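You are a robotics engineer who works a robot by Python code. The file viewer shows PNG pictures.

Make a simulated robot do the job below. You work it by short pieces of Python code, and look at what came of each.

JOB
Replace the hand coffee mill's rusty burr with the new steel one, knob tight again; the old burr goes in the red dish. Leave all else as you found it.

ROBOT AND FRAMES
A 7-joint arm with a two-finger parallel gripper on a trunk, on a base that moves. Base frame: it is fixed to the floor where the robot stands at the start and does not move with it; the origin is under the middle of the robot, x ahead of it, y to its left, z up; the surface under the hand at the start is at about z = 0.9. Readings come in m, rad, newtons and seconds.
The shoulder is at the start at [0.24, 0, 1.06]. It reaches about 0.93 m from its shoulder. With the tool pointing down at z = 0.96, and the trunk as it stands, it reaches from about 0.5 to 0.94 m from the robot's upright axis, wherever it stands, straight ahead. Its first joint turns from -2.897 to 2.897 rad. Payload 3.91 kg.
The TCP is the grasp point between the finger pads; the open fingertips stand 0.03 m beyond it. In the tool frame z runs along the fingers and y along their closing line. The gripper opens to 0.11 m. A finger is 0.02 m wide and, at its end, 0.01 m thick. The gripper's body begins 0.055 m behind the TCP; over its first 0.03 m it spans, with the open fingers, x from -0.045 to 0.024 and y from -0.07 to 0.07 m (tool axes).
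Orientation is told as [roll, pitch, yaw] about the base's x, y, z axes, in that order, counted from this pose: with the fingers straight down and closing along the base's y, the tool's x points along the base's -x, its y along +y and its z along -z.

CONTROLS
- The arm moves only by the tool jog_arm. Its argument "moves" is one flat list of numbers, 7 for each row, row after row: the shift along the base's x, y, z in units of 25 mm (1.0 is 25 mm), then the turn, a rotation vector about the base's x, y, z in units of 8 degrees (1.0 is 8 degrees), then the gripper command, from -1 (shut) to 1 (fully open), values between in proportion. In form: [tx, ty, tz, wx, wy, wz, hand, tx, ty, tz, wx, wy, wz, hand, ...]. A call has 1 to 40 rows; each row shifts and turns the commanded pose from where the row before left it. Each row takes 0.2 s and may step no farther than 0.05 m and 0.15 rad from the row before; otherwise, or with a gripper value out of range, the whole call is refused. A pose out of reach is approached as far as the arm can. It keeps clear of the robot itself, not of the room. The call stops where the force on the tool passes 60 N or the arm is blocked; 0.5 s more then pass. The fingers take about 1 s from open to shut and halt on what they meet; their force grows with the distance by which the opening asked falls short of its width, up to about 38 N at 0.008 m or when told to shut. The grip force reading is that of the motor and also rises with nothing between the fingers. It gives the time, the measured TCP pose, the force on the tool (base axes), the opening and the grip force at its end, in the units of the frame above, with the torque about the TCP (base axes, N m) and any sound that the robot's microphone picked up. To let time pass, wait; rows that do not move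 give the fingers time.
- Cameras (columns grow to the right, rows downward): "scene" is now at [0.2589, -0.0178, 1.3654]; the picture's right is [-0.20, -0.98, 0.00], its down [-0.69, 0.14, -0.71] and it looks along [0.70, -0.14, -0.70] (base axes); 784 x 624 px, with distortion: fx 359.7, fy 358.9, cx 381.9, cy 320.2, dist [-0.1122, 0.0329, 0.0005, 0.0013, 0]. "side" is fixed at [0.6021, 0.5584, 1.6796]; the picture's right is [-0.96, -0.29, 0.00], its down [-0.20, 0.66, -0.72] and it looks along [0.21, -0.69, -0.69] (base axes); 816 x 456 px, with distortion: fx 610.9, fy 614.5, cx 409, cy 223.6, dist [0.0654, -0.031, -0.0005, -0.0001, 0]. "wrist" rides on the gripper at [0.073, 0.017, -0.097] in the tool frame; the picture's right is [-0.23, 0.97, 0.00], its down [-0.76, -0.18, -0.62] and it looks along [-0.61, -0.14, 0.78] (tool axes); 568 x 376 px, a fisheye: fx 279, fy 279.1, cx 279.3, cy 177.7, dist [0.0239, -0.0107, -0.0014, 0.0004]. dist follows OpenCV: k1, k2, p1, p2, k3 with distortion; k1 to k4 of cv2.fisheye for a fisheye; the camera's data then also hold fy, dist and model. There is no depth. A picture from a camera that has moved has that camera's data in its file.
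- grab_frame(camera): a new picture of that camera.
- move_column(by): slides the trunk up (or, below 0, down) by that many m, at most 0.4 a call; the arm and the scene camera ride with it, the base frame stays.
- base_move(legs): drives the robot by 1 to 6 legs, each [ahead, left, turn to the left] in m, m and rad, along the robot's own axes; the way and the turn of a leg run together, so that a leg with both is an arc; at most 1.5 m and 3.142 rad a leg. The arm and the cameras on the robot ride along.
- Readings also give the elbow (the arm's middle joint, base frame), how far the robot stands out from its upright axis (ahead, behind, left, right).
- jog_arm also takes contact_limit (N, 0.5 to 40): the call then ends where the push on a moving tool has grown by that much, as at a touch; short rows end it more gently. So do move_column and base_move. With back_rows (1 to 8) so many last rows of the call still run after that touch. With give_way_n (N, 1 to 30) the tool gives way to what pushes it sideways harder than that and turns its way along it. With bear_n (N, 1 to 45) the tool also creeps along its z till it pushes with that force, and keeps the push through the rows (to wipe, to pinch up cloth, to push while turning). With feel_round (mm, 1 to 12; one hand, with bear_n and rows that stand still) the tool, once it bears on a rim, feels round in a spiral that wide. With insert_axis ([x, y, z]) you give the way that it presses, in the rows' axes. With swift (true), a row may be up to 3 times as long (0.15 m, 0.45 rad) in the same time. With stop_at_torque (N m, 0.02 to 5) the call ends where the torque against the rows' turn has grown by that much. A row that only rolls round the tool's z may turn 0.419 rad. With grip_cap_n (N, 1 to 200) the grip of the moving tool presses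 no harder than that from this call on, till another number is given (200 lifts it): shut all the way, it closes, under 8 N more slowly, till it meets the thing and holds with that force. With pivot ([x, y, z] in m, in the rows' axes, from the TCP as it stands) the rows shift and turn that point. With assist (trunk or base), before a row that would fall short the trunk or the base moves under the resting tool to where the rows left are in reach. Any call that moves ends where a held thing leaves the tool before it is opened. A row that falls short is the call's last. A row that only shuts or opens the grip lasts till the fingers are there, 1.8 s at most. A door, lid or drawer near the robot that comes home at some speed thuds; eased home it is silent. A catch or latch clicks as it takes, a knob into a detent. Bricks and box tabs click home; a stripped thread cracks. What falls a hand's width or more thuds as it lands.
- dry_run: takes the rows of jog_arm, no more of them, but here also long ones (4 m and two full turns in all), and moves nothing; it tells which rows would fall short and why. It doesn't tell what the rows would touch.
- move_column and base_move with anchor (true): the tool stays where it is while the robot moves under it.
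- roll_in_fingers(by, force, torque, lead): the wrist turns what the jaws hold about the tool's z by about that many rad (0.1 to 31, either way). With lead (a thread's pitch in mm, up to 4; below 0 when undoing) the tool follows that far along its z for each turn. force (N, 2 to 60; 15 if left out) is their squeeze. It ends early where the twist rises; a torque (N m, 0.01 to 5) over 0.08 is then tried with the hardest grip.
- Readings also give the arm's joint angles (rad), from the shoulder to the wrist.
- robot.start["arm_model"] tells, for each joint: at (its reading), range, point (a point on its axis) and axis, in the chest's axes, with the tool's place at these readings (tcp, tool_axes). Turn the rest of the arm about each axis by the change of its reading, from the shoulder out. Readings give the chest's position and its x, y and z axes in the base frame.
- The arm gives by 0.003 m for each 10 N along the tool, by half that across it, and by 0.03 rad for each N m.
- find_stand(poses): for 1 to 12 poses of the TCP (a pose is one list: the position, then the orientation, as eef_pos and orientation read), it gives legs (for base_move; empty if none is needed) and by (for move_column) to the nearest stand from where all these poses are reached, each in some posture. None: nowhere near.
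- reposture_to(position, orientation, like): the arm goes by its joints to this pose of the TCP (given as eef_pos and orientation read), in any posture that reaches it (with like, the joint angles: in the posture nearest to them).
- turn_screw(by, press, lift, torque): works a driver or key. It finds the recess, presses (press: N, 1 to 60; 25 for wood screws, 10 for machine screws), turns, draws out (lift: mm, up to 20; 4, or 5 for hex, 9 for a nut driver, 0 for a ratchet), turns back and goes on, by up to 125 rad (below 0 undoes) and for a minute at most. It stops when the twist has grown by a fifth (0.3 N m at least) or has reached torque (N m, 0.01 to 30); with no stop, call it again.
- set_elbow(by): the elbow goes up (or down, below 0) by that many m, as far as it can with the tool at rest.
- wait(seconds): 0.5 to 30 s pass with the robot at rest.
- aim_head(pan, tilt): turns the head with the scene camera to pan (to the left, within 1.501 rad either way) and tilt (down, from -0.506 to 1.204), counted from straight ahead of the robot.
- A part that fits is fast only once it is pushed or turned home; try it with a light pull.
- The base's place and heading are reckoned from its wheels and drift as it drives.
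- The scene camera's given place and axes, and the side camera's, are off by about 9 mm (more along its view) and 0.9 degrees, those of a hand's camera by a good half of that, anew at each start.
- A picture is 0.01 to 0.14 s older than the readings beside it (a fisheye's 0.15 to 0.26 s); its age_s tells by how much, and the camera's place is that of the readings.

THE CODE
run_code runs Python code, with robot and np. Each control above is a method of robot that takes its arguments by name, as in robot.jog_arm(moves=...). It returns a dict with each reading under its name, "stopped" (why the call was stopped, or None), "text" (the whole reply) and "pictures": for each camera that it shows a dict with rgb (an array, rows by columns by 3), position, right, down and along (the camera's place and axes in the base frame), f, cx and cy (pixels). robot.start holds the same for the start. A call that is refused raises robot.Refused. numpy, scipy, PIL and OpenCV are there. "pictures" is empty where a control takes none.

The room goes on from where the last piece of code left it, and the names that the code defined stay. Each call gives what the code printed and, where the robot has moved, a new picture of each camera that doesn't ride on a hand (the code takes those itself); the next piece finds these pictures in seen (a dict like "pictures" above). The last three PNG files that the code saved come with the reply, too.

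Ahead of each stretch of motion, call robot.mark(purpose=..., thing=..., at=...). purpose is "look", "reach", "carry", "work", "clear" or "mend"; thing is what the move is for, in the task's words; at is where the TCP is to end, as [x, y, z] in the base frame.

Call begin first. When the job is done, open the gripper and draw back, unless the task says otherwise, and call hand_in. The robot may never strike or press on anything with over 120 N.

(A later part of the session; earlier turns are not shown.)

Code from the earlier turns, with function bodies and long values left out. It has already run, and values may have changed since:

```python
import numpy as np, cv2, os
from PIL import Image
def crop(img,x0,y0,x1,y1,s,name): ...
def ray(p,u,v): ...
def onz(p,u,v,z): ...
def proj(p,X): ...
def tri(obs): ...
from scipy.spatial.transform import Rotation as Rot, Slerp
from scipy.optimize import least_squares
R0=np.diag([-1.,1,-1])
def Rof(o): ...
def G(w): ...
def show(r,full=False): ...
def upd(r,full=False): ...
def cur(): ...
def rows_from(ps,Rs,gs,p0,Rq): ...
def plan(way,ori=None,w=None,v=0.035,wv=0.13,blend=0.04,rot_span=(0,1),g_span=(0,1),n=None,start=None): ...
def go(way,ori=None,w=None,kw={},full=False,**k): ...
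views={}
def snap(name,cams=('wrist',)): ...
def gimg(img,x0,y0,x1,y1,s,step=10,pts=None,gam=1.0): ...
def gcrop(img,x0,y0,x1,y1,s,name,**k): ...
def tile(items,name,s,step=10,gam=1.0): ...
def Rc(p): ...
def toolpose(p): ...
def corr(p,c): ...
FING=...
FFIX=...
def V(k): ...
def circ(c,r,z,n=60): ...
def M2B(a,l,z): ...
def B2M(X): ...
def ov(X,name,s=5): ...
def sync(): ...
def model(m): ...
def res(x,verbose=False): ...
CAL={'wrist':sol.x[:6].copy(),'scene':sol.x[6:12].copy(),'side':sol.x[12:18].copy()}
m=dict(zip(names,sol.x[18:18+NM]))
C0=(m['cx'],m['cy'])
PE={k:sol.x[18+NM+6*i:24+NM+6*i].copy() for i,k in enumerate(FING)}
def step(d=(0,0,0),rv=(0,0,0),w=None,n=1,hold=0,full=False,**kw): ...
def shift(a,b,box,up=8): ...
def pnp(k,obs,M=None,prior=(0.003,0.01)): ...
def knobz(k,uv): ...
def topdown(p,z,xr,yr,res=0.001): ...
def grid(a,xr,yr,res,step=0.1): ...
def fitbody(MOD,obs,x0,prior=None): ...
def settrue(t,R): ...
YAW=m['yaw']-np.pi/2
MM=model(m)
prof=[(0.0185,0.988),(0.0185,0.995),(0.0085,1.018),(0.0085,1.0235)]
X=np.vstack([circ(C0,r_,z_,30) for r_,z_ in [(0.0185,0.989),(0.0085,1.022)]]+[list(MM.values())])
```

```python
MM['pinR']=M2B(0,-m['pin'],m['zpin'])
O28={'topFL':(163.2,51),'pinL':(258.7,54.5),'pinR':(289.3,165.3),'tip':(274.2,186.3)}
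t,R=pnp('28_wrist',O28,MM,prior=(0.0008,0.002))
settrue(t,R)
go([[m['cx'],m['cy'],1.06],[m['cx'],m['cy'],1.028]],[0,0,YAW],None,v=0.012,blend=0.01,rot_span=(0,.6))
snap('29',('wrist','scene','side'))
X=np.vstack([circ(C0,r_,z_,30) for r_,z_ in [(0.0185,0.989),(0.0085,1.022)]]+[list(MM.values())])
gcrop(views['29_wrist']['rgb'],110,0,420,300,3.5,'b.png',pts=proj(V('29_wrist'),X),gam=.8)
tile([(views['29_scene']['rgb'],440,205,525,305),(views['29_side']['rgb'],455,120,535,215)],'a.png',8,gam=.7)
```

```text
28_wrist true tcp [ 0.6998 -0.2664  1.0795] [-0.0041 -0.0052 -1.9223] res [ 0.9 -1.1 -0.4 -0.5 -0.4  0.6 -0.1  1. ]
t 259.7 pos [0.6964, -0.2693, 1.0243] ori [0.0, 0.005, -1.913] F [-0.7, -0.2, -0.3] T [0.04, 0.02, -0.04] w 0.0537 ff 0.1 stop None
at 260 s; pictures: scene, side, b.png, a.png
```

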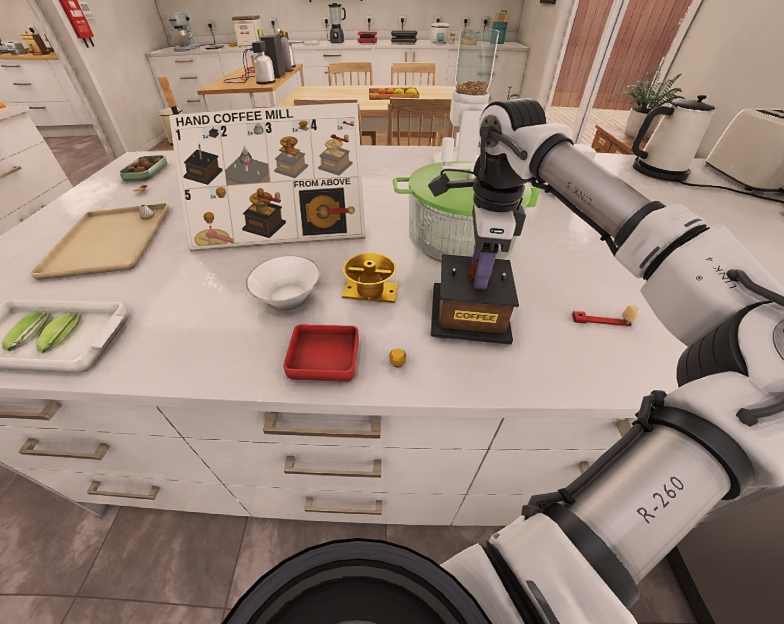

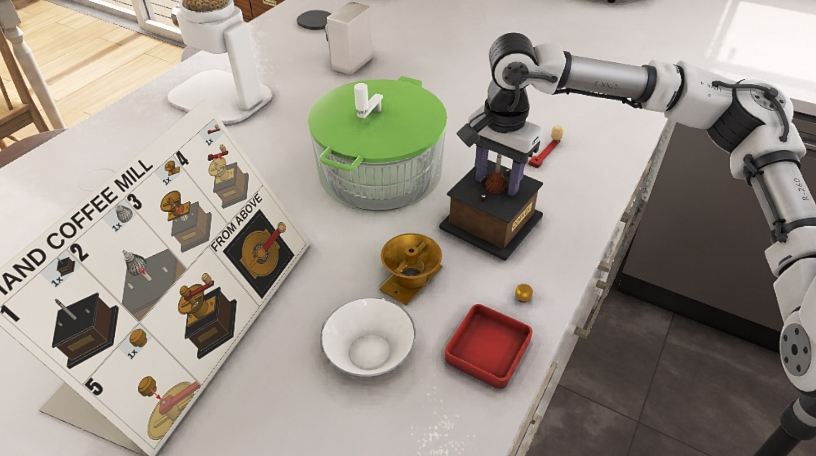

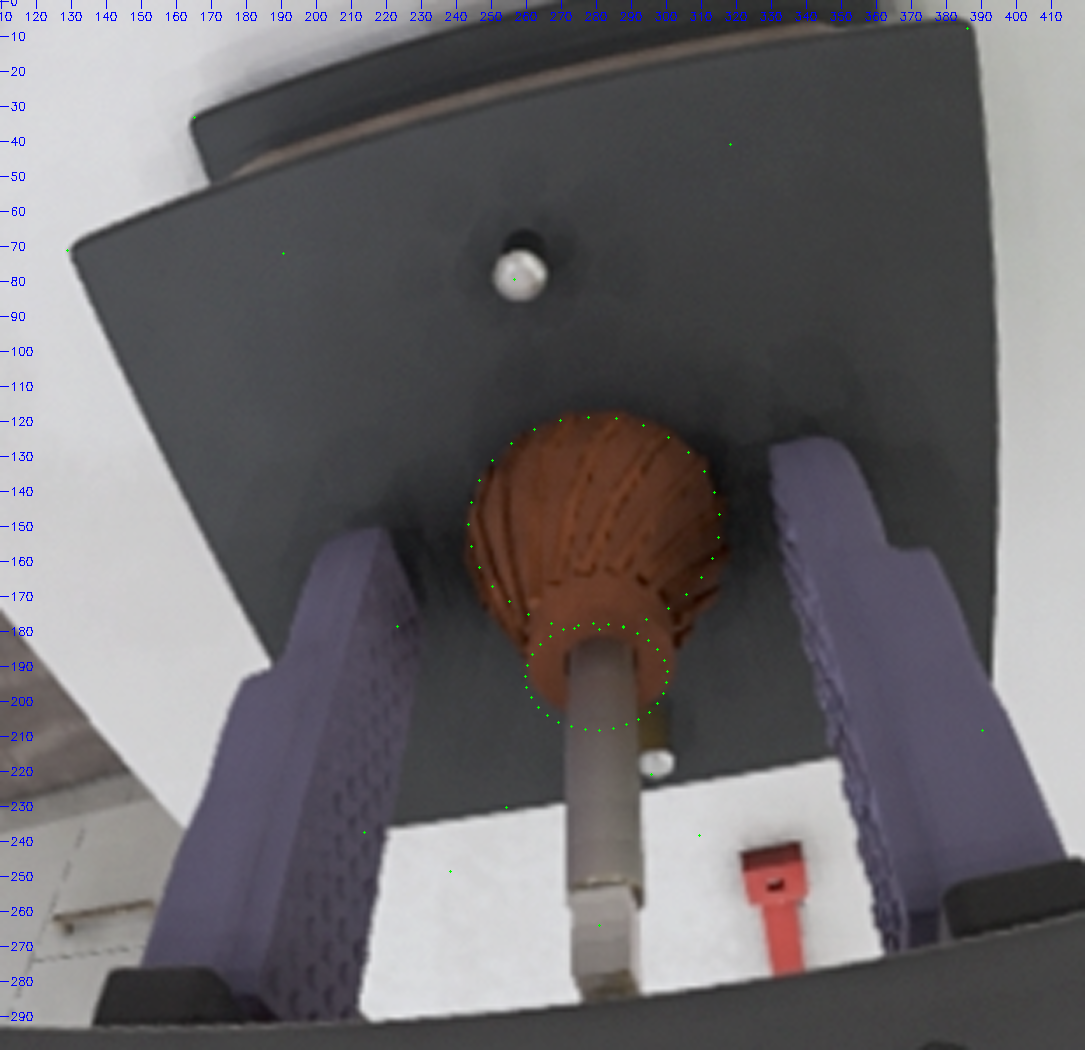

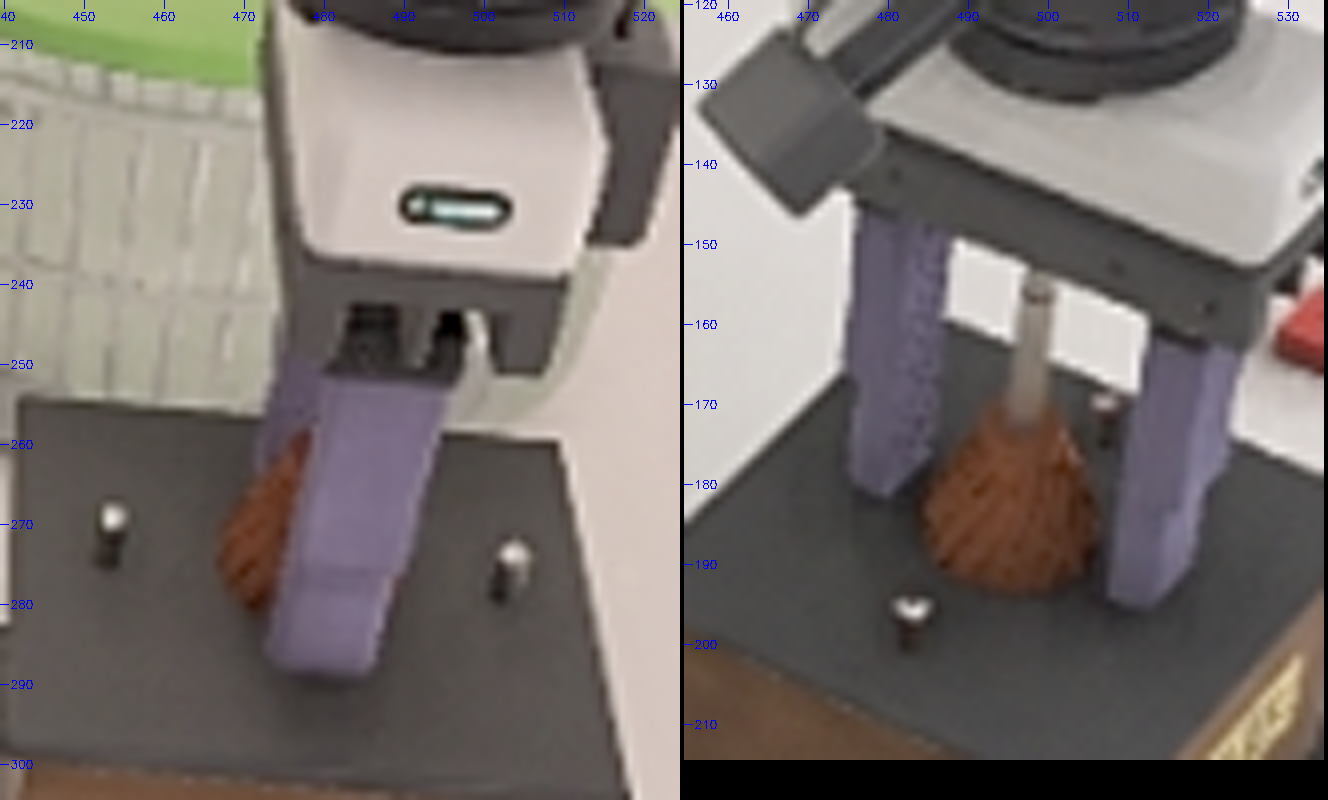

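```python
from scipy.ndimage import map_coordinates, gaussian_filter
from scipy.sparse import lil_matrix
# geometry of the mill, in its own frame (a ahead, l left, z up)
GP=dict(a=0.0613,zl=0.9845,zu=0.9893,pa=0.0281,pb=0.0519,zp=0.9925,pin=0.0422,zpin=0.9992,ztip=1.0713,zh=1.0572,zk=1.089,rr=0.0487,zr=1.0475,rh=0.011,rs=0.004,pdx=0.,pdy=0.,pdw=0.,fx=0.0097,fz=0.0296,fo=0.0009)
def mill_T(mp):
    c,s=np.cos(mp[2]),np.sin(mp[2]);return np.array([[c,-s,0],[s,c,0],[0,0,1.]]),np.array([mp[0],mp[1],mp[3] if len(mp)>3 else 0])
def hopT(g,X):
    X=np.array(X,float);c,s=np.cos(g['pdw']),np.sin(g['pdw'])
    return X@np.array([[c,s,0],[-s,c,0],[0,0,1]])+[g['pdx'],g['pdy'],0]
def mpts(g): return {'pinL':(0,g['pin'],g['zpin']),'pinR':(0,-g['pin'],g['zpin']),'tip':(0,0,g['ztip']),'knobtop':(0,0,g['zk']),'hubtop':hopT(g,(0,0,g['zh']))}
DIRS=[np.array(d,float) for d in((1,0,0),(0,1,0),(-1,0,0),(0,-1,0))]
def curve(g,kind,i,s,camm):
    """points on an edge of the model and the same points shifted outward"""
    if kind=='top':
        n=DIRS[i];tn=DIRS[(i+1)%4];z=g['zl'] if camm@n>0.0613 else g['zu']
        X=n*g['a']+np.outer(s,tn)*g['a']+[0,0,z];return X,X+n*0.001,X+tn*0.001
    if kind=='plate':
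        n=DIRS[i];tn=DIRS[(i+1)%4];hh=(g['pa'],g['pb'])
        X=hopT(g,n*hh[i%2]+np.outer(s,tn)*hh[(i+1)%2]+[0,0,g['zp']]);return X,X+n*0.001,X+tn*0.001
def edge_find(img,uv,nrm,rng=3.0):
    ts=np.arange(-rng-3,rng+3.01,0.25)
    P_=uv[:,None,:]+nrm[:,None,:]*ts[None,:,None]
    prof=np.stack([map_coordinates(img[...,c],[P_[...,1],P_[...,0]],order=1,mode='nearest') for c in range(3)],-1)
    return ts,prof
def is_dark(c): return (c.max(-1)<115)&(c.max(-1)-c.min(-1)<16)
def is_white(c): return (c.min(-1)>120)&(c.max(-1)-c.min(-1)<28)
def is_gold(c): return (c[...,0]>90)&(c[...,0]-c[...,2]>55)&(c[...,1]>0.55*c[...,0])
def find_edges(q,mp,g,kinds,rng=3.0):
    img=gaussian_filter(q['rgb'].astype(float),(0.6,0.6,0));R,t=mill_T(mp);camm=R.T@(q['position']-t);out=[];H,W=img.shape[:2]
    for kind in kinds:
        for i in range(4):
            if kind=='plate' and camm@DIRS[i]>(g['pa'],g['pb'])[i%2]+0.03: continue
            s=np.linspace(-0.93,0.93,24);X,Xn,Xt=curve(g,kind,i,s,camm)
            uv,un,ut=[proj(q,Y@R.T+t) for Y in(X,Xn,Xt)]
            tg=ut-uv;tg/=np.linalg.norm(tg,axis=1)[:,None];nr=np.c_[tg[:,1],-tg[:,0]];nr*=np.sign(((un-uv)*nr).sum(1))[:,None]
            ts,pr=edge_find(img,uv,nr,rng);sig=pr.mean(-1) if kind=='top' else -pr[...,0]
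            gr=np.gradient(sig,axis=1);keep=[];obs=[]
            for j in range(len(s)):
                if not(4<uv[j,0]<W-5 and 4<uv[j,1]<H-5): continue
                k=12+np.argmax(gr[j,12:-12]);ci,co=pr[j,k-10],pr[j,k+10]
                ok=(is_dark(ci) and is_white(co)) if kind=='top' else (is_gold(ci) and is_dark(co))
                if not ok: continue
                w_=np.clip(gr[j,k-7:k+8],0,None)**2;keep.append(j);obs.append(uv[j]+nr[j]*(w_@ts[k-7:k+8])/w_.sum())
            if len(keep)>=3: out.append((kind,i,s[keep],np.array(obs),nr[keep],camm))
    return out
def edge_res(q,mp,g,ed):
    R,t=mill_T(mp)
    if not ed: return np.zeros(0)
    X=np.vstack([curve(g,kind,i,s,camm)[0] for kind,i,s,obs,nr,camm in ed])
    return ((proj(q,X@R.T+t)-np.vstack([e[3] for e in ed]))*np.vstack([e[4] for e in ed])).sum(1)
MP=np.array([m['cx'],m['cy'],m['yaw']])
WV=['0','1','2','3','4','5','6','8','9','10','11','15','16','18','21','22','23','24','28','29']
ED={}
for k in [v+'_wrist' for v in WV]+['0_scene','0_side','21_scene','21_side','28_scene','28_side']:
    n=int(k.split('_')[0]);ED[k]=find_edges(V(k),MP,GP,('top','plate') if n<=22 and 'wrist' in k else ('top',))
    e=edge_res(V(k),MP,GP,ED[k]);print(k,[(a[0][0],a[1],len(a[2])) for a in ED[k]],e.std().round(2) if len(e) else None)
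tile([(views[k]['rgb'],120,0,410,250,np.vstack([e[3] for e in ED[k]])) for k in('3_wrist','29_wrist')],'a.png',2.6,step=50)
```

```text
0_wrist [('t', 0, 4), ('t', 1, 7), ('t', 2, 3), ('t', 3, 7)] 1.12
1_wrist [('t', 0, 8), ('t', 1, 3), ('t', 2, 6), ('t', 3, 4), ('p', 0, 5)] 0.87
2_wrist [('t', 0, 15), ('t', 2, 10), ('p', 0, 4), ('p', 1, 24), ('p', 2, 3)] 0.27
3_wrist [('t', 0, 13), ('t', 1, 3), ('t', 2, 8), ('p', 0, 5), ('p', 1, 24), ('p', 2, 3)] 0.4
4_wrist [('t', 0, 12), ('t', 2, 9), ('p', 0, 5), ('p', 1, 24), ('p', 2, 4)] 0.46
5_wrist [('t', 0, 3), ('t', 1, 10), ('t', 2, 4), ('t', 3, 5), ('p', 1, 24)] 1.3
6_wrist [('t', 1, 12), ('t', 3, 9), ('p', 1, 9), ('p', 3, 5)] 0.85
8_wrist [('t', 1, 12), ('t', 3, 9), ('p', 1, 9), ('p', 3, 4)] 0.86
9_wrist [('t', 0, 4), ('t', 1, 20), ('t', 3, 5), ('p', 1, 24)] 1.29
10_wrist [('t', 1, 12), ('t', 3, 9), ('p', 1, 9), ('p', 3, 3)] 0.87
11_wrist [('t', 1, 12), ('t', 2, 3), ('t', 3, 9), ('p', 1, 10), ('p', 3, 3)] 1.51
15_wrist [('t', 0, 15), ('t', 2, 8), ('p', 0, 4), ('p', 1, 24), ('p', 2, 3)] 0.28
16_wrist [('t', 0, 13), ('t', 1, 3), ('t', 2, 7), ('p', 0, 3), ('p', 1, 24)] 0.42
18_wrist [('t', 0, 15), ('t', 2, 8), ('p', 0, 3), ('p', 1, 24), ('p', 2, 3)] 0.62
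21_wrist [('t', 0, 12), ('t', 2, 8), ('p', 0, 3), ('p', 1, 24), ('p', 2, 3)] 0.25
22_wrist [('t', 0, 13), ('t', 1, 3), ('t', 2, 8), ('p', 0, 4), ('p', 1, 24), ('p', 2, 4)] 0.46
23_wrist [('t', 0, 13), ('t', 1, 3), ('t', 2, 8)] 0.38
24_wrist [('t', 0, 13), ('t', 2, 8)] 1.12
28_wrist [('t', 0, 23), ('t', 1, 3), ('t', 2, 17), ('t', 3, 17)] 1.04
29_wrist [('t', 0, 21), ('t', 1, 5), ('t', 2, 15), ('t', 3, 16)] 2.25
0_scene [('t', 1, 9), ('t', 3, 6)] 0.45
0_side [('t', 0, 15), ('t', 2, 6), ('t', 3, 7)] 0.74
21_scene [('t', 1, 12), ('t', 3, 4)] 0.43
21_side [('t', 0, 15), ('t', 2, 6), ('t', 3, 7)] 0.73
28_scene [('t', 0, 10), ('t', 1, 12), ('t', 3, 12)] 0.6
28_side [('t', 0, 23), ('t', 2, 6), ('t', 3, 20)] 0.76
at 260 s; pictures: a.png
```

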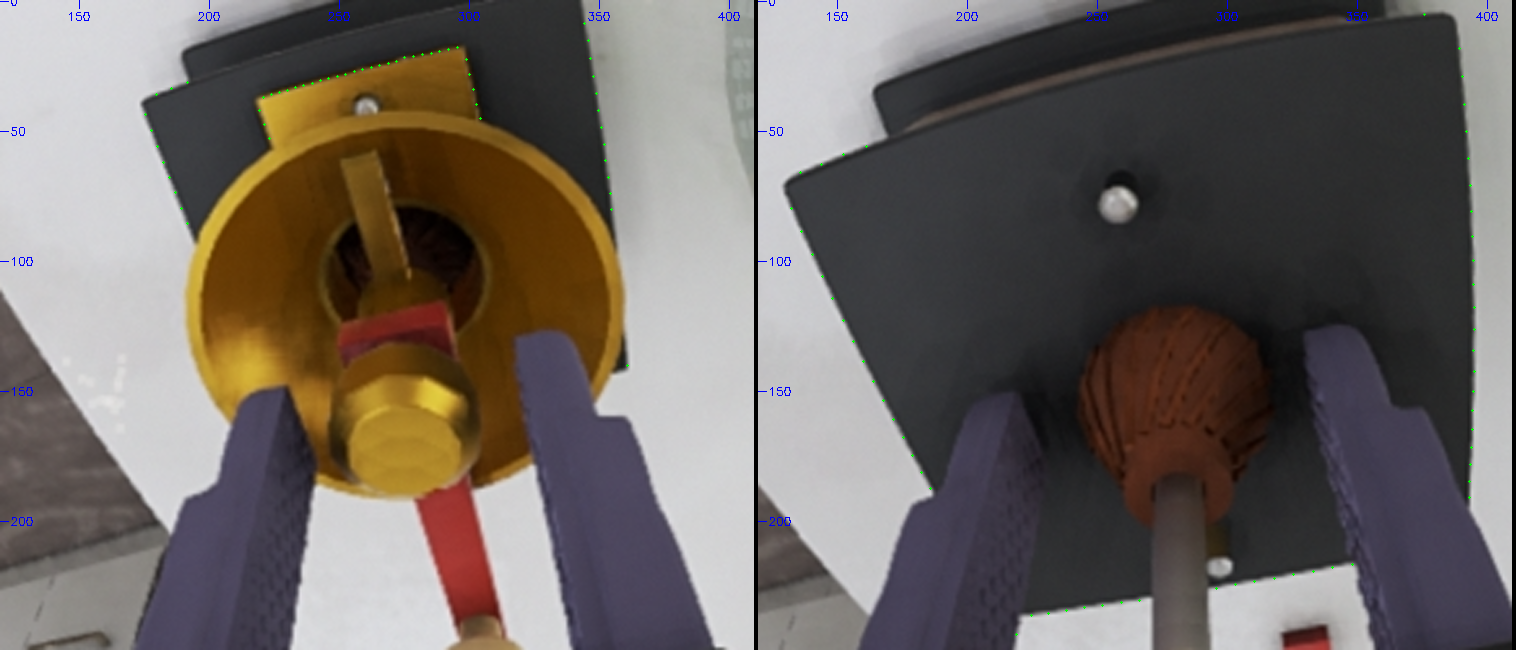

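```python
import time
print(shift(views['0_side']['rgb'],views['28_side']['rgb'],(440,205,545,262),16))
PT={'1_wrist':{'pinL':(292,117.3),'knobtop':(268.5,198)},'2_wrist':{'pinL':(275.2,32.5),'knobtop':(287.8,116)},'3_wrist':{'pinL':(260.3,40.7),'knobtop':(275.3,173.5)},
'4_wrist':{'pinL':(265.8,43.5),'knobtop':(278.2,180.3)},'15_wrist':{'tip':(277,125)},'16_wrist':{'tip':(278.2,171)},'21_wrist':{'tip':(280,140.7),'hubtop':(279.5,127.3)},
'22_wrist':{'pinL':(259.8,53.7),'tip':(277.2,195.7),'hubtop':(277,173.7)},'28_wrist':{'pinL':(258.7,54.5),'pinR':(289.3,165.3),'tip':(274.2,187.2)},'29_wrist':{'pinL':(258.2,78.5),'pinR':(297.2,217.6)},
'0_scene':{'knobtop':(489,223),'pinL':(453.5,268)},'0_side':{'knobtop':(500.7,139.5),'pinL':(483.2,195.4)},'28_scene':{'pinL':(453.6,269),'pinR':(503.8,273.7)},'28_side':{'pinL':(483.2,195.4),'pinR':(507.3,169.8)},'21_side':{'tip':(499.8,148.3)},'21_scene':{}}
FING['29_wrist']=[(218.5,150),(231.5,180),(329.3,127.3),None]
FING['22_wrist']=[(234,146.8),(245.3,176.5),(312.8,130),None]
gn=['a','zl','zu','pa','pb','zp','pin','zpin','ztip','zh','zk','pdx','pdy','pdw','fx','fz','fo']
WK=[v+'_wrist' for v in WV]
def unpack(x):
    C={'wrist':x[:6],'scene':x[6:12],'side':x[12:18]};mp=x[18:21];g=dict(GP);g.update(zip(gn,x[21:21+len(gn)]));o=21+len(gn)
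    return C,mp,g,{k:x[o+6*i:o+6*i+6] for i,k in enumerate(WK)}
def vres(k,C,mp,g,pe):
    p=views[k];p1=corr(p,pe[k]) if k in pe else p;q=corr(p1,C[p['cam']]);R,t=mill_T(mp);r=[]
    r.append(edge_res(q,mp,g,ED[k])/(0.5 if k in pe else 1.0))
    M=mpts(g)
    for n,uv in PT.get(k,{}).items(): r.append((proj(q,R@np.array(M[n])+t)[0]-uv)/0.4)
    if k in FING:
        tt,RR=toolpose(p1);h=p['gw']/2+g['fo']
        X=np.array([[g['fx'],-h,g['fz']],[-g['fx'],-h,g['fz']],[g['fx'],h,g['fz']],[-g['fx'],h,g['fz']]])@RR.T+tt
        for Xi,uv in zip(X,FING[k]):
            if uv is not None: r.append((proj(q,Xi)[0]-uv)/0.8)
    if k in pe:
        tt,RR=toolpose(p1);t0,Rq=toolpose(p)
        r+=[(tt-t0)/0.0009,Rot.from_matrix(RR@Rq.T).as_rotvec()/0.002]
        if np.linalg.norm(t0-p['tcp'])>2e-4: r+=[(tt-p['tcp'])/0.0009,Rot.from_matrix(RR@Rof(p['ori']).T).as_rotvec()/0.002]
    return np.concatenate(r)
def gres(x):
    C,mp,g,pe=unpack(x);r=[vres(k,C,mp,g,pe) for k in ED];q=[]
    for k,wk,sx,sy,uv in FFIX:
        t,R=toolpose(corr(views[wk],pe[wk]));X=t+R@[sx*g['fx'],sy*(views[wk]['gw']/2+g['fo']),g['fz']]
        q+=list(proj(corr(views[k],C[views[k]['cam']]),X)[0]-uv)
    q+=list(x[:3]/0.005)+list(x[3:6]/0.007)+list(x[6:9]/0.007)+list(x[9:12]/0.012)+list(x[12:15]/0.007)+list(x[15:18]/0.012)
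    q+=[(g['fz']-0.03)/0.001,g['fo']/0.001,g['pdx']/0.0005,g['pdy']/0.0005,g['pdw']/0.01,(g['zp']-g['zu']-0.003)/0.001]
    return r+[np.array(q)]
def solve(x):
    r=gres(x);S=lil_matrix((sum(map(len,r)),len(x)));o=21+len(gn);S[:,:o]=1;i0=0
    for k,ri in zip(ED,r):
        if k in WK: j=o+6*WK.index(k);S[i0:i0+len(ri),j:j+6]=1
        i0+=len(ri)
    S[i0:,o:o+18]=1
    from scipy.optimize._numdiff import approx_derivative,group_columns
    grp=group_columns(S.tocsc());f=lambda x:np.concatenate(gres(x))
    for it in range(5):
        r=f(x);J=approx_derivative(f,x,method='2-point',abs_step=1e-6,f0=r,sparsity=(S.tocsc(),grp)).toarray();w_=1/np.sqrt(1+(r/1.5)**2)
        H=J.T@(J*w_[:,None]);x=x-np.linalg.solve(H,J.T@(w_*r))
    return x,np.sqrt(np.diag(np.linalg.inv(H))),r
t0=time.time()
x=np.r_[CAL['wrist'],CAL['scene'],CAL['side'],MP,[GP[n] for n in gn],np.concatenate([PE.get(k,np.zeros(6)) for k in WK])]
for rep in range(2):
    x,sd,r=solve(x);C,mp,g,pe=unpack(x)
    if rep==0:
        for k in ED:
            p=views[k];n=int(k.split('_')[0]);ED[k]=find_edges(corr(corr(p,pe[k]) if k in pe else p,C[p['cam']]),mp,g,('top','plate') if n<=22 and 'wrist' in k else ('top',),2.0)
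print(time.time()-t0,'rms',r.std());print(x[:18].reshape(3,6).round(4),sd[:6].round(4));print(mp.round(4),sd[18:21].round(4))
print({n:(float(round(g[n],4)),float(round(s,4))) for n,s in zip(gn,sd[21:])})
for k in WK:
    t,R=toolpose(corr(views[k],pe[k]));print(k,t.round(4),(t-toolpose(views[k])[0]).round(4),(t-views[k]['tcp']).round(4),Rot.from_matrix(R@R0.T).as_euler('xyz').round(3),vres(k,C,mp,g,pe).std().round(2))
```

```text
(array([0.0625, 0.    ]), 0.993)
15.014923095703125 rms 0.618384922837223
[[-0.0002 -0.009   0.0066 -0.0003  0.0069  0.0019]
 [-0.0004  0.0037  0.0011 -0.0062 -0.002   0.0026]
 [-0.0026 -0.0005 -0.0009  0.0008  0.      0.0059]] [0.0002 0.0006 0.001  0.0015 0.0015 0.0017]
[ 0.6971 -0.2691 -0.3398] [0.0002 0.0002 0.0022]
{'a': (0.0617, 0.0002), 'zl': (0.9822, 0.0013), 'zu': (0.9864, 0.0012), 'pa': (0.0281, 0.0001), 'pb': (0.0521, 0.0002), 'zp': (0.9934, 0.0012), 'pin': (0.0423, 0.0002), 'zpin': (0.9982, 0.0011), 'ztip': (1.0704, 0.0011), 'zh': (1.0554, 0.0011), 'zk': (1.0886, 0.0011), 'pdx': (0.0001, 0.0001), 'pdy': (0.0, 0.0001), 'pdw': (-0.001, 0.0015), 'fx': (0.0097, 0.0001), 'fz': (0.0296, 0.001), 'fo': (0.0009, 0.0002)}
0_wrist [ 0.5547 -0.0211  1.2319] [-0.0001  0.0003  0.0003] [-0.0001  0.0003  0.0003] [ 0.  0. -0.] 1.5
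1_wrist [ 0.6817 -0.1793  1.1855] [ 0.0003  0.     -0.    ] [0.0008 0.0001 0.0001] [ 1.000e-03  5.000e-03 -1.083e+00] 0.39
2_wrist [ 0.6936 -0.2613  1.1715] [0.0008 0.0011 0.0004] [-0.0017  0.0015 -0.0004] [-3.000e-03  1.000e-03 -1.903e+00] 0.72
3_wrist [ 0.6978 -0.2696  1.1031] [-0.0002 -0.0012  0.0008] [-0.0002 -0.0012  0.0008] [ 0.002 -0.005 -1.919] 0.45
4_wrist [ 0.6975 -0.2675  1.0997] [ 0.0004  0.0001 -0.0008] [-0.0002  0.0005  0.0003] [ 0.002 -0.004 -1.86 ] 0.3
5_wrist [ 0.6972 -0.2694  1.1004] [ 0.0008 -0.0003 -0.0001] [ 0.0004 -0.0004  0.0002] [ 0.002 -0.012 -0.795] 0.8
6_wrist [ 0.6959 -0.269   1.1025] [ 0.0002 -0.0002  0.0002] [-0.0004 -0.0002  0.0008] [ 0.007 -0.019 -0.266] 0.72
8_wrist [ 0.6972 -0.2691  1.1046] [ 0.0006 -0.0002 -0.0012] [-0.0006  0.0003 -0.0003] [ 0.    -0.    -0.266] 0.86
9_wrist [ 0.6951 -0.2684  1.1045] [-0.0012 -0.0004 -0.0004] [-0.0008  0.0008 -0.0008] [-4.000e-03  1.000e-03 -2.712e+00] 1.15
10_wrist [ 0.6976 -0.2692  1.1053] [-0.0001 -0.0001 -0.0003] [0.0003 0.0005 0.0004] [-0.    -0.    -0.261] 0.38
11_wrist [ 0.6974 -0.267   1.1086] [ 0.001  -0.0001 -0.0001] [-0.0012 -0.0002  0.0001] [-0.002  0.    -0.261] 0.56
15_wrist [ 0.6967 -0.2704  1.1295] [ 0.0007 -0.0008 -0.0004] [-0.0006 -0.0002 -0.0011] [-0.004 -0.002 -1.918] 0.35
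16_wrist [ 0.6967 -0.2701  1.0881] [ 0.0006 -0.0017 -0.0011] [ 0.0005  0.0006 -0.0003] [-0.007  0.129 -1.911] 0.42
18_wrist [ 0.6987 -0.2691  1.1162] [ 0.     -0.0004  0.0003] [0.0001 0.0002 0.0001] [-0.002  0.005 -1.916] 0.29
21_wrist [ 0.6952 -0.2691  1.112 ] [-0.0001  0.0003 -0.0005] [-0.0004  0.0003 -0.0004] [ 0.003  0.002 -1.917] 0.52
22_wrist [ 0.6975 -0.2683  1.0706] [ 0.0016 -0.0008  0.0002] [-0.0002 -0.0006  0.002 ] [ 2.000e-03  1.000e-03 -1.917e+00] 0.45
23_wrist [ 0.6975 -0.2681  1.0698] [ 0.0005 -0.0001 -0.0006] [-0.0007  0.0003 -0.0002] [ 3.000e-03  1.000e-03 -1.906e+00] 0.29
24_wrist [ 0.6966 -0.2687  1.0901] [ 0.0012 -0.0009 -0.0003] [-0.0005  0.001   0.0011] [ 0.002  0.002 -1.907] 0.42
28_wrist [ 0.7    -0.2671  1.0783] [-0.0001 -0.0008  0.0011] [-0.0005  0.0017  0.0028] [-0.006 -0.005 -1.92 ] 0.71
29_wrist [ 0.6957 -0.2681  1.0239] [-0.0004 -0.0008  0.001 ] [-0.0007  0.0012 -0.0004] [ 1.000e-03  5.000e-03 -1.912e+00] 0.42
at 260 s; pictures: none, as the robot has not moved
```

```python
CAL={k:v.copy() for k,v in C.items()};PE={k:v.copy() for k,v in pe.items()};GP=dict(g);MP=mp.copy()
m.update(cx=MP[0],cy=MP[1],yaw=MP[2]);C0=(MP[0],MP[1]);YAW=MP[2]-np.pi/2
AX=np.array([np.cos(MP[2]),np.sin(MP[2]),0]);LX=np.array([-np.sin(MP[2]),np.cos(MP[2]),0])
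prof=[(0.0187,0.987),(0.0187,0.996),(0.0085,1.0165),(0.0085,1.0205)]
X=np.vstack([circ(C0,r_,z_,48) for r_,z_ in prof])
tile([(views['29_wrist']['rgb'],230,105,330,215,proj(V('29_wrist'),X)),(views['29_wrist']['rgb'],230,105,330,215)],'a.png',8,gam=.6)
tile([(views['28_scene']['rgb'],460,250,500,290,proj(V('28_scene'),X)),(views['28_side']['rgb'],476,160,516,200,proj(V('28_side'),X))],'b.png',18,gam=.7,step=5)
gcrop(views['2_scene']['rgb'],222,112,275,185,12,'c.png')
```

```text
at 260 s; pictures: a.png, b.png, c.png
```

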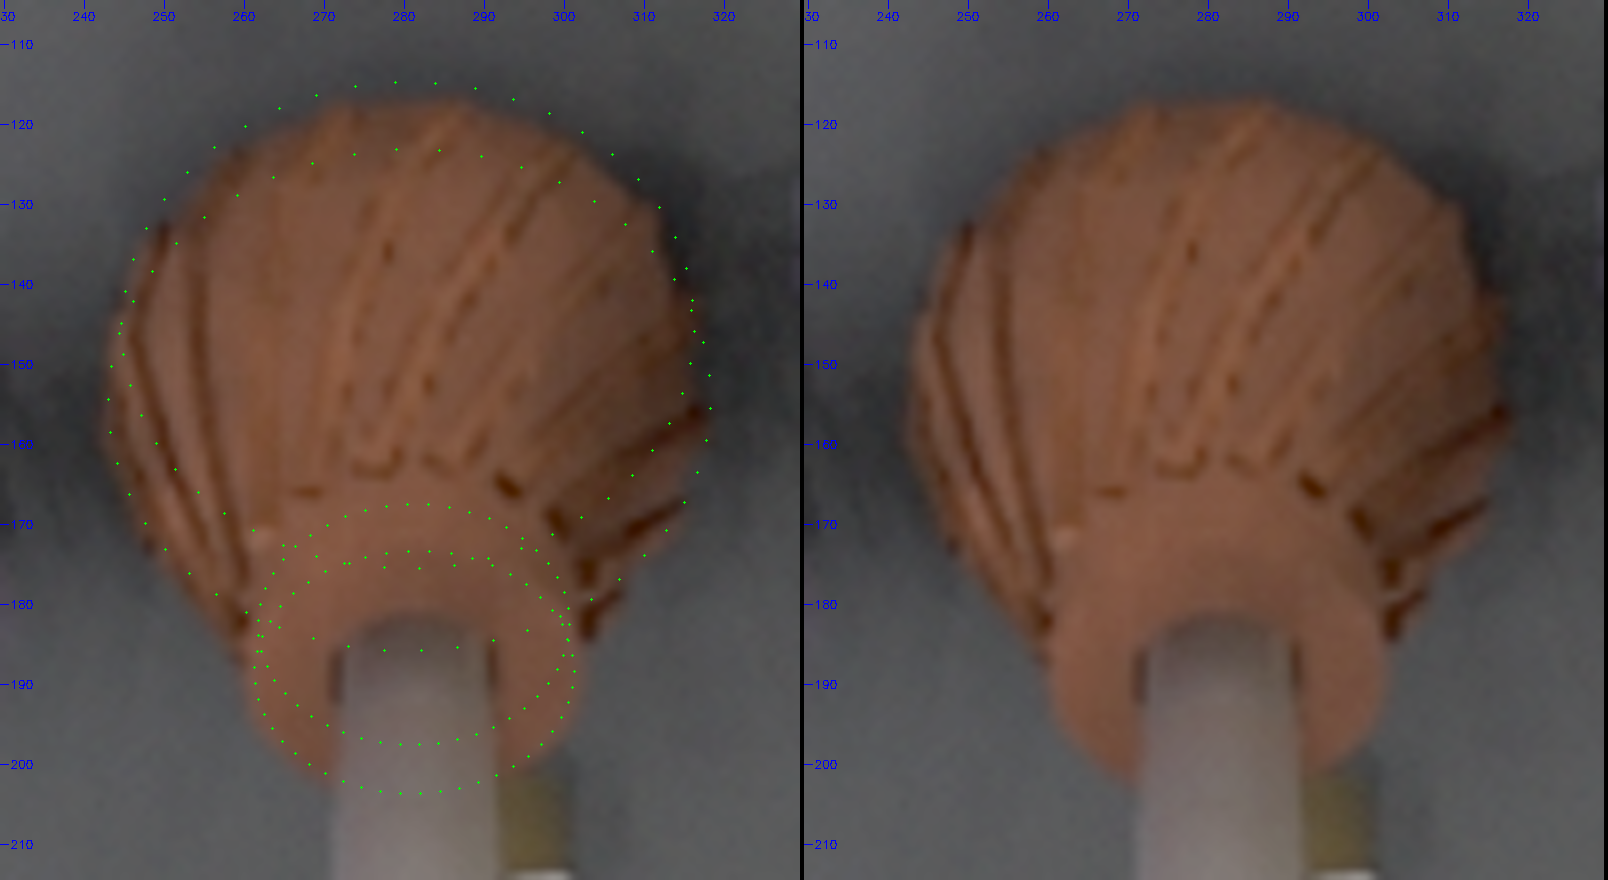

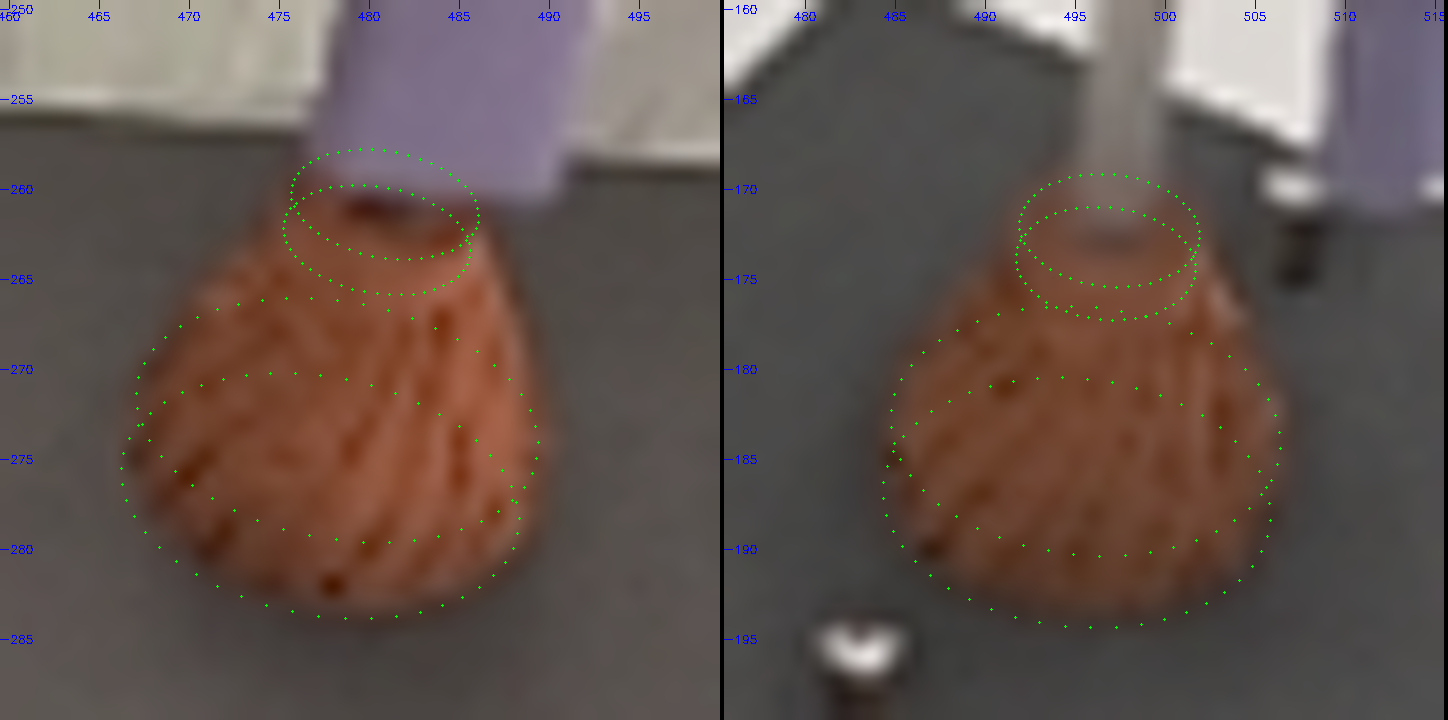

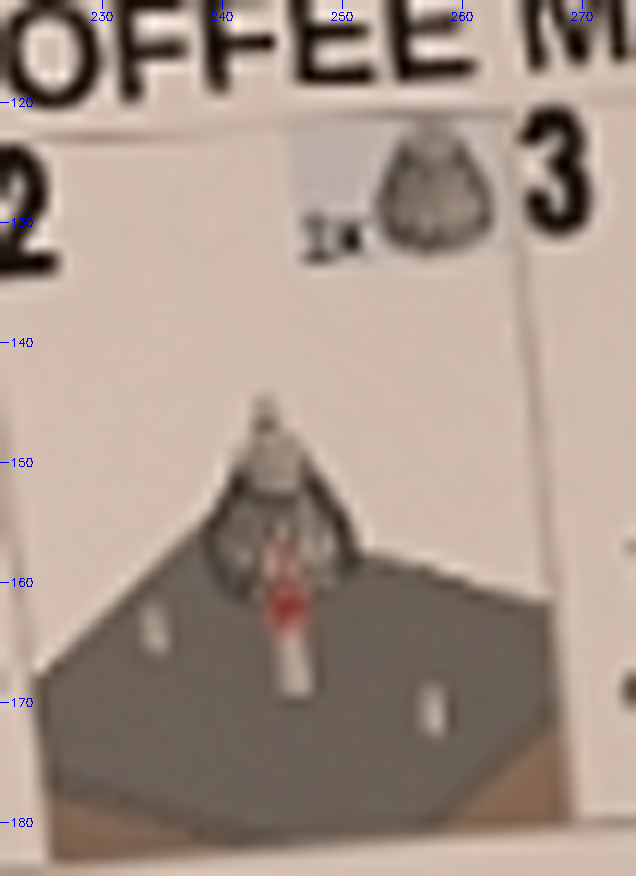

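```python
def locate(k,pts={},kinds=('top',),mp=None,prior=(0.0012,0.0025),verbose=True,rngs=(4.0,2.0)):
    """true pose of the hand at view k against the mill"""
    mp=MP if mp is None else mp;p=views[k];e=PE.get(k,np.zeros(6)).copy();R,t=mill_T(mp);M=mpts(GP)
    for rng in rngs:
        ed=find_edges(corr(corr(p,e),CAL[p['cam']]),mp,GP,kinds,rng)
        def f(e):
            q=corr(corr(p,e),CAL[p['cam']])
            return np.concatenate([edge_res(q,mp,GP,ed)/0.4]+[(proj(q,R@np.array(M[n])+t)[0]-uv)/0.4 for n,uv in pts.items()]+[e[:3]/prior[0],e[3:]/prior[1]])
        s=least_squares(f,e,x_scale=0.01,loss='soft_l1');e=s.x
    PE[k]=e;tt,RR=toolpose(corr(p,e))
    if verbose: print(k,'true',tt.round(4),Rot.from_matrix(RR@R0.T).as_euler('xyz').round(4),'n',sum(len(a[2]) for a in ed),'rms',s.fun[:-6].std().round(2),'in mill frame',(R.T@(tt-t)).round(4))
    return tt,RR
r=step((0.0013,-0.0009,-0.004),(0,0,0),n=4,contact_limit=3)
snap('30',('wrist',));t,R=locate('30_wrist')
d=np.array([MP[0],MP[1],1.0])-(t+R@[0,0,0.025]);d[2]=0;print(d)
r=step(np.clip(d,-0.001,0.001),w=0.0,hold=4,grip_cap_n=25);print(r['mean force'])
snap('31',('wrist','scene','side'));locate('31_wrist')
DISH=np.array([0.645,0.008])
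robot.mark(purpose='carry',thing='rusty burr (into the red dish)',at=[DISH[0],DISH[1],0.938])
r=step((0,0,0.02),n=5,hold=2,contact_limit=5);print(r['mean force'])
snap('32',('wrist','scene','side'));locate('32_wrist')
tile([(views[k]['rgb'],200,60,360,295) for k in('31_wrist','32_wrist')],'a.png',4,gam=.7)
tile([(views['32_scene']['rgb'],440,205,525,305),(views['32_side']['rgb'],455,120,535,215)],'b.png',8,gam=.7)
```

```text
t 260.8 pos [0.6968, -0.2688, 1.0192] ori [0.0, 0.005, -1.913] F [-0.6, 0.2, -0.3] T [0.02, 0.02, 0.0] w 0.0537 ff 0.0 stop None
30_wrist true [ 0.695  -0.2685  1.0204] [ 1.6000e-03  6.2000e-03 -1.9114e+00] n 57 rms 0.3 in mill frame [-2.1000e-03 -2.0000e-04  1.0204e+00]
[ 0.00198129 -0.00065136  0.        ]
t 261.9 pos [0.6968, -0.2704, 1.0202] ori [0.0, 0.005, -1.913] F [-0.9, 1.0, -0.3] T [0.0, -0.01, -0.02] w 0.0358 ff 22.3 stop None
[0.12, -0.1, -0.25]
31_wrist true [ 0.6965 -0.27    1.0198] [ 0.      0.0062 -1.9115] n 57 rms 0.25 in mill frame [-3.0000e-04 -1.1000e-03  1.0198e+00]
t 263.5 pos [0.6976, -0.2696, 1.0391] ori [-0.002, 0.005, -1.913] F [-2.1, -1.2, -2.4] T [-0.01, -0.01, -0.03] w 0.0358 ff 22.1 stop None
[-2.89, -0.39, -1.86]
32_wrist true [ 0.6973 -0.27    1.0389] [-3.0000e-04  5.2000e-03 -1.9115e+00] n 56 rms 0.24 in mill frame [ 5.0000e-04 -8.0000e-04  1.0389e+00]
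at 264 s; pictures: scene, side, a.png, b.png
```

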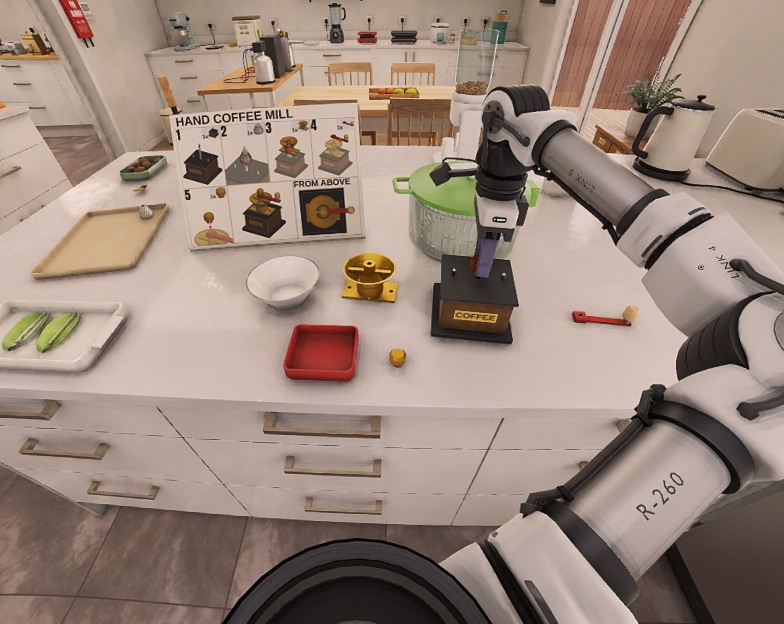

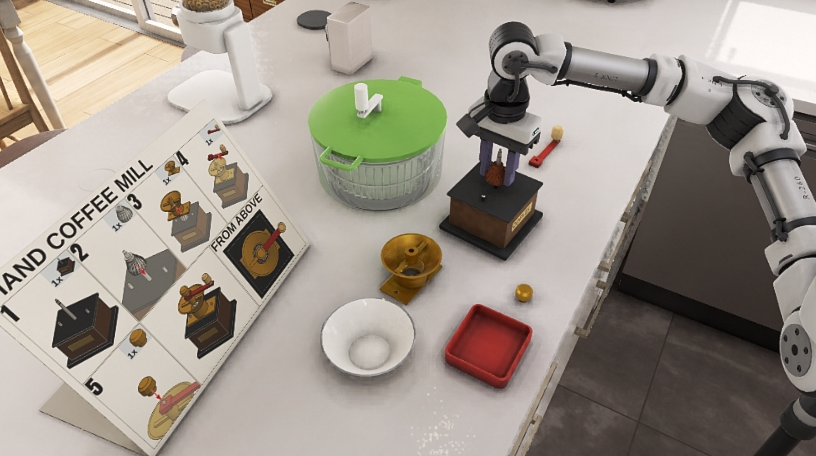

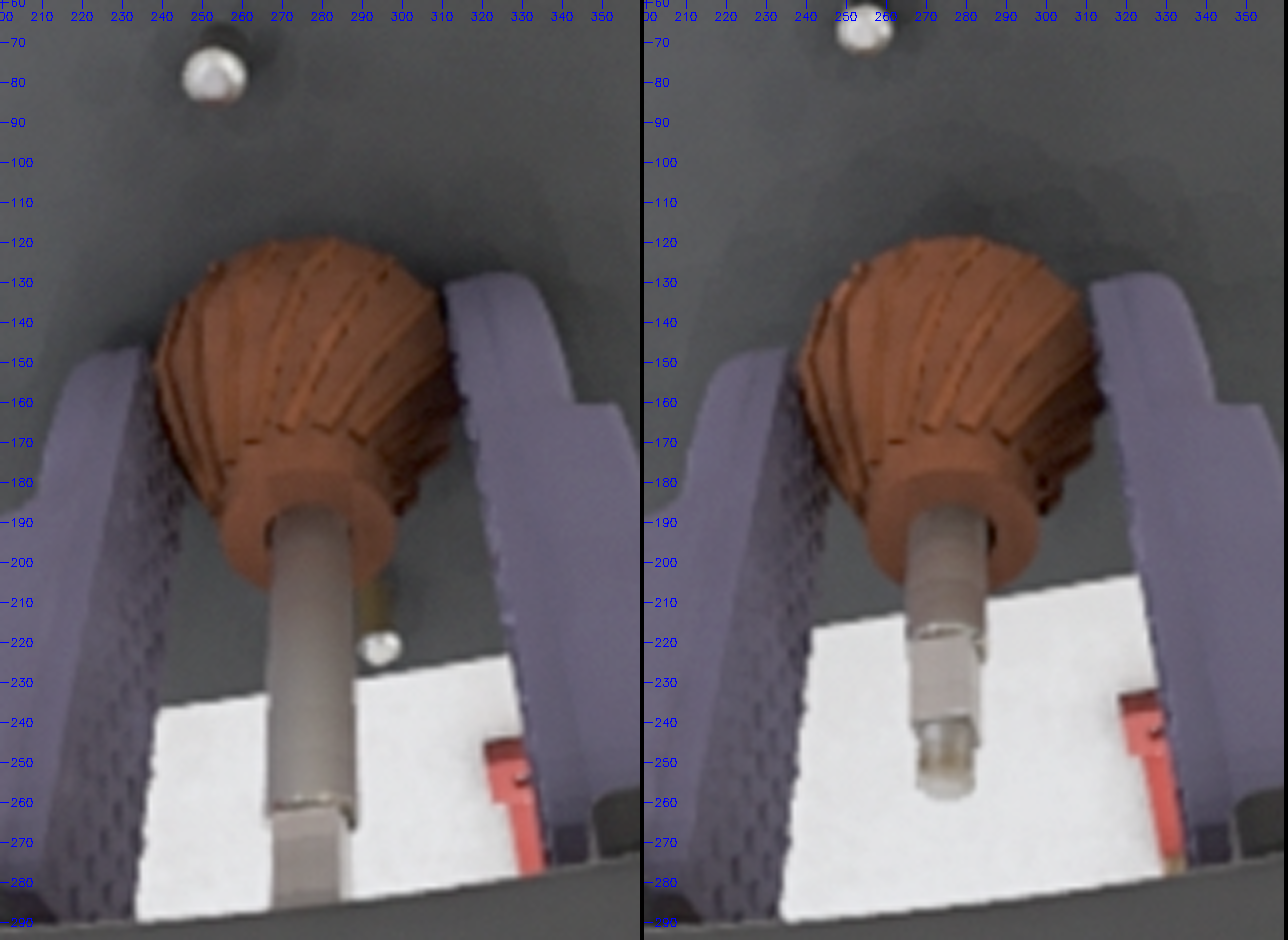

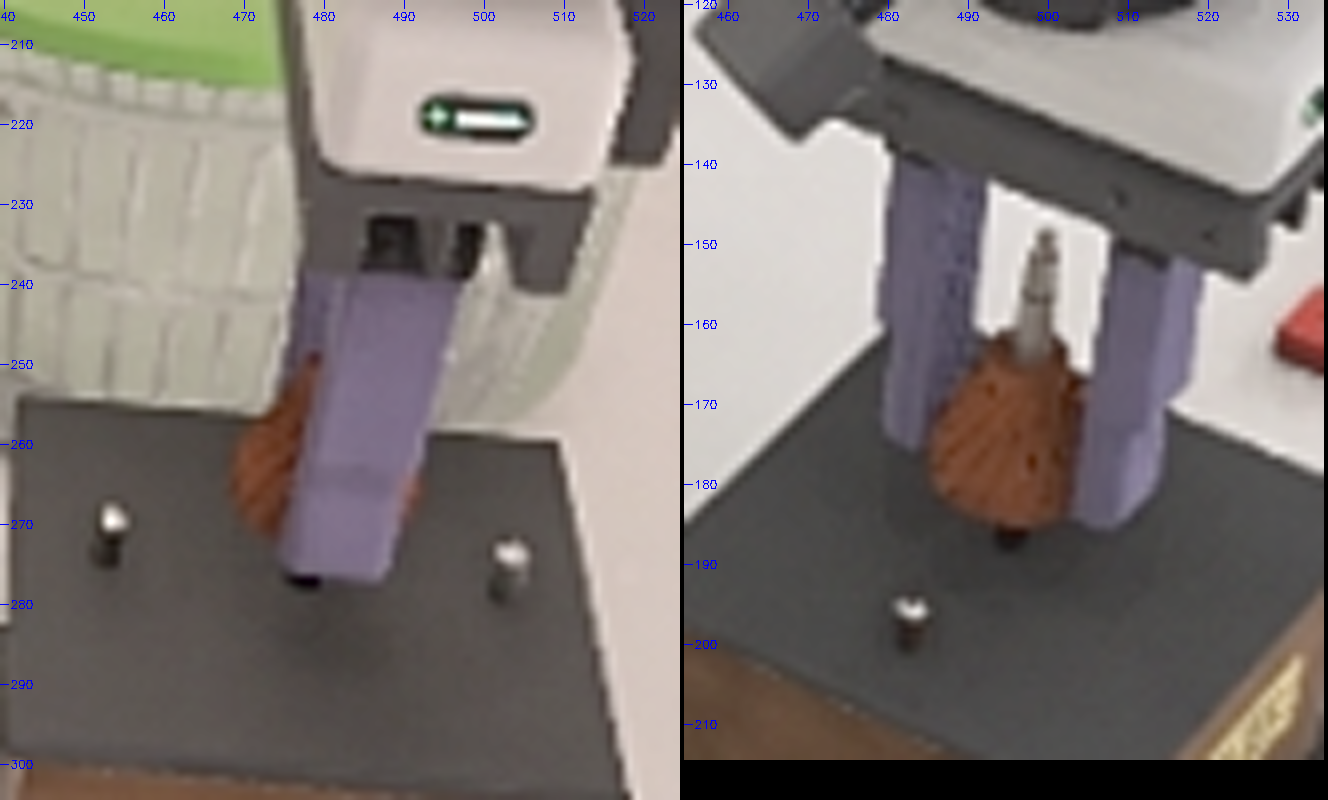

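```python
g_=G(0.0)
rows=[-0.0012/0.025,0,0.004/0.025,0,0,0,g_]+[0,0,0.0066/0.025,0,0,0,g_]*10
r=upd(robot.jog_arm(moves=rows,contact_limit=6))
snap('33',('wrist','scene','side'));locate('33_wrist')
print(shift(views['28_side']['rgb'],views['33_side']['rgb'],(440,205,545,262),16))
for nm,o in {'dishFL':[('28_scene',284,374),('28_side',502.5,381)],'dishBR':[('28_scene',357.5,327),('28_side',477,304.5)]}.items(): print(nm,tri([(V(k),u,v) for k,u,v in o]))
xr,yr=(0.55,0.75),(-0.1,0.12)
Image.fromarray(np.hstack([grid(topdown(V(k),0.925,xr,yr,0.0004),xr,yr,0.0004,0.05) for k in('33_scene','33_side')])).save('a.png')
tile([(views[k]['rgb'],170,0,400,230) for k in('33_wrist',)],'b.png',3,gam=.7)
```

```text
t 266.7 pos [0.6953, -0.2705, 1.1109] ori [0.0, 0.005, -1.913] F [0.3, 0.6, -0.1] T [0.02, -0.02, 0.01] w 0.0358 ff 22.0 stop None
33_wrist true [ 0.6946 -0.2713  1.1091] [-1.000e-04  5.600e-03 -1.912e+00] n 48 rms 0.21 in mill frame [-0.0016 -0.003   1.1091]
(array([0., 0.]), 1.0)
dishFL (array([0.61441752, 0.06621727, 0.91677656]), [0.004, 0.004])
dishBR (array([ 0.6800939 , -0.057334  ,  0.92382871]), [0.001, 0.001])
at 267 s; pictures: scene, side, a.png, b.png
```

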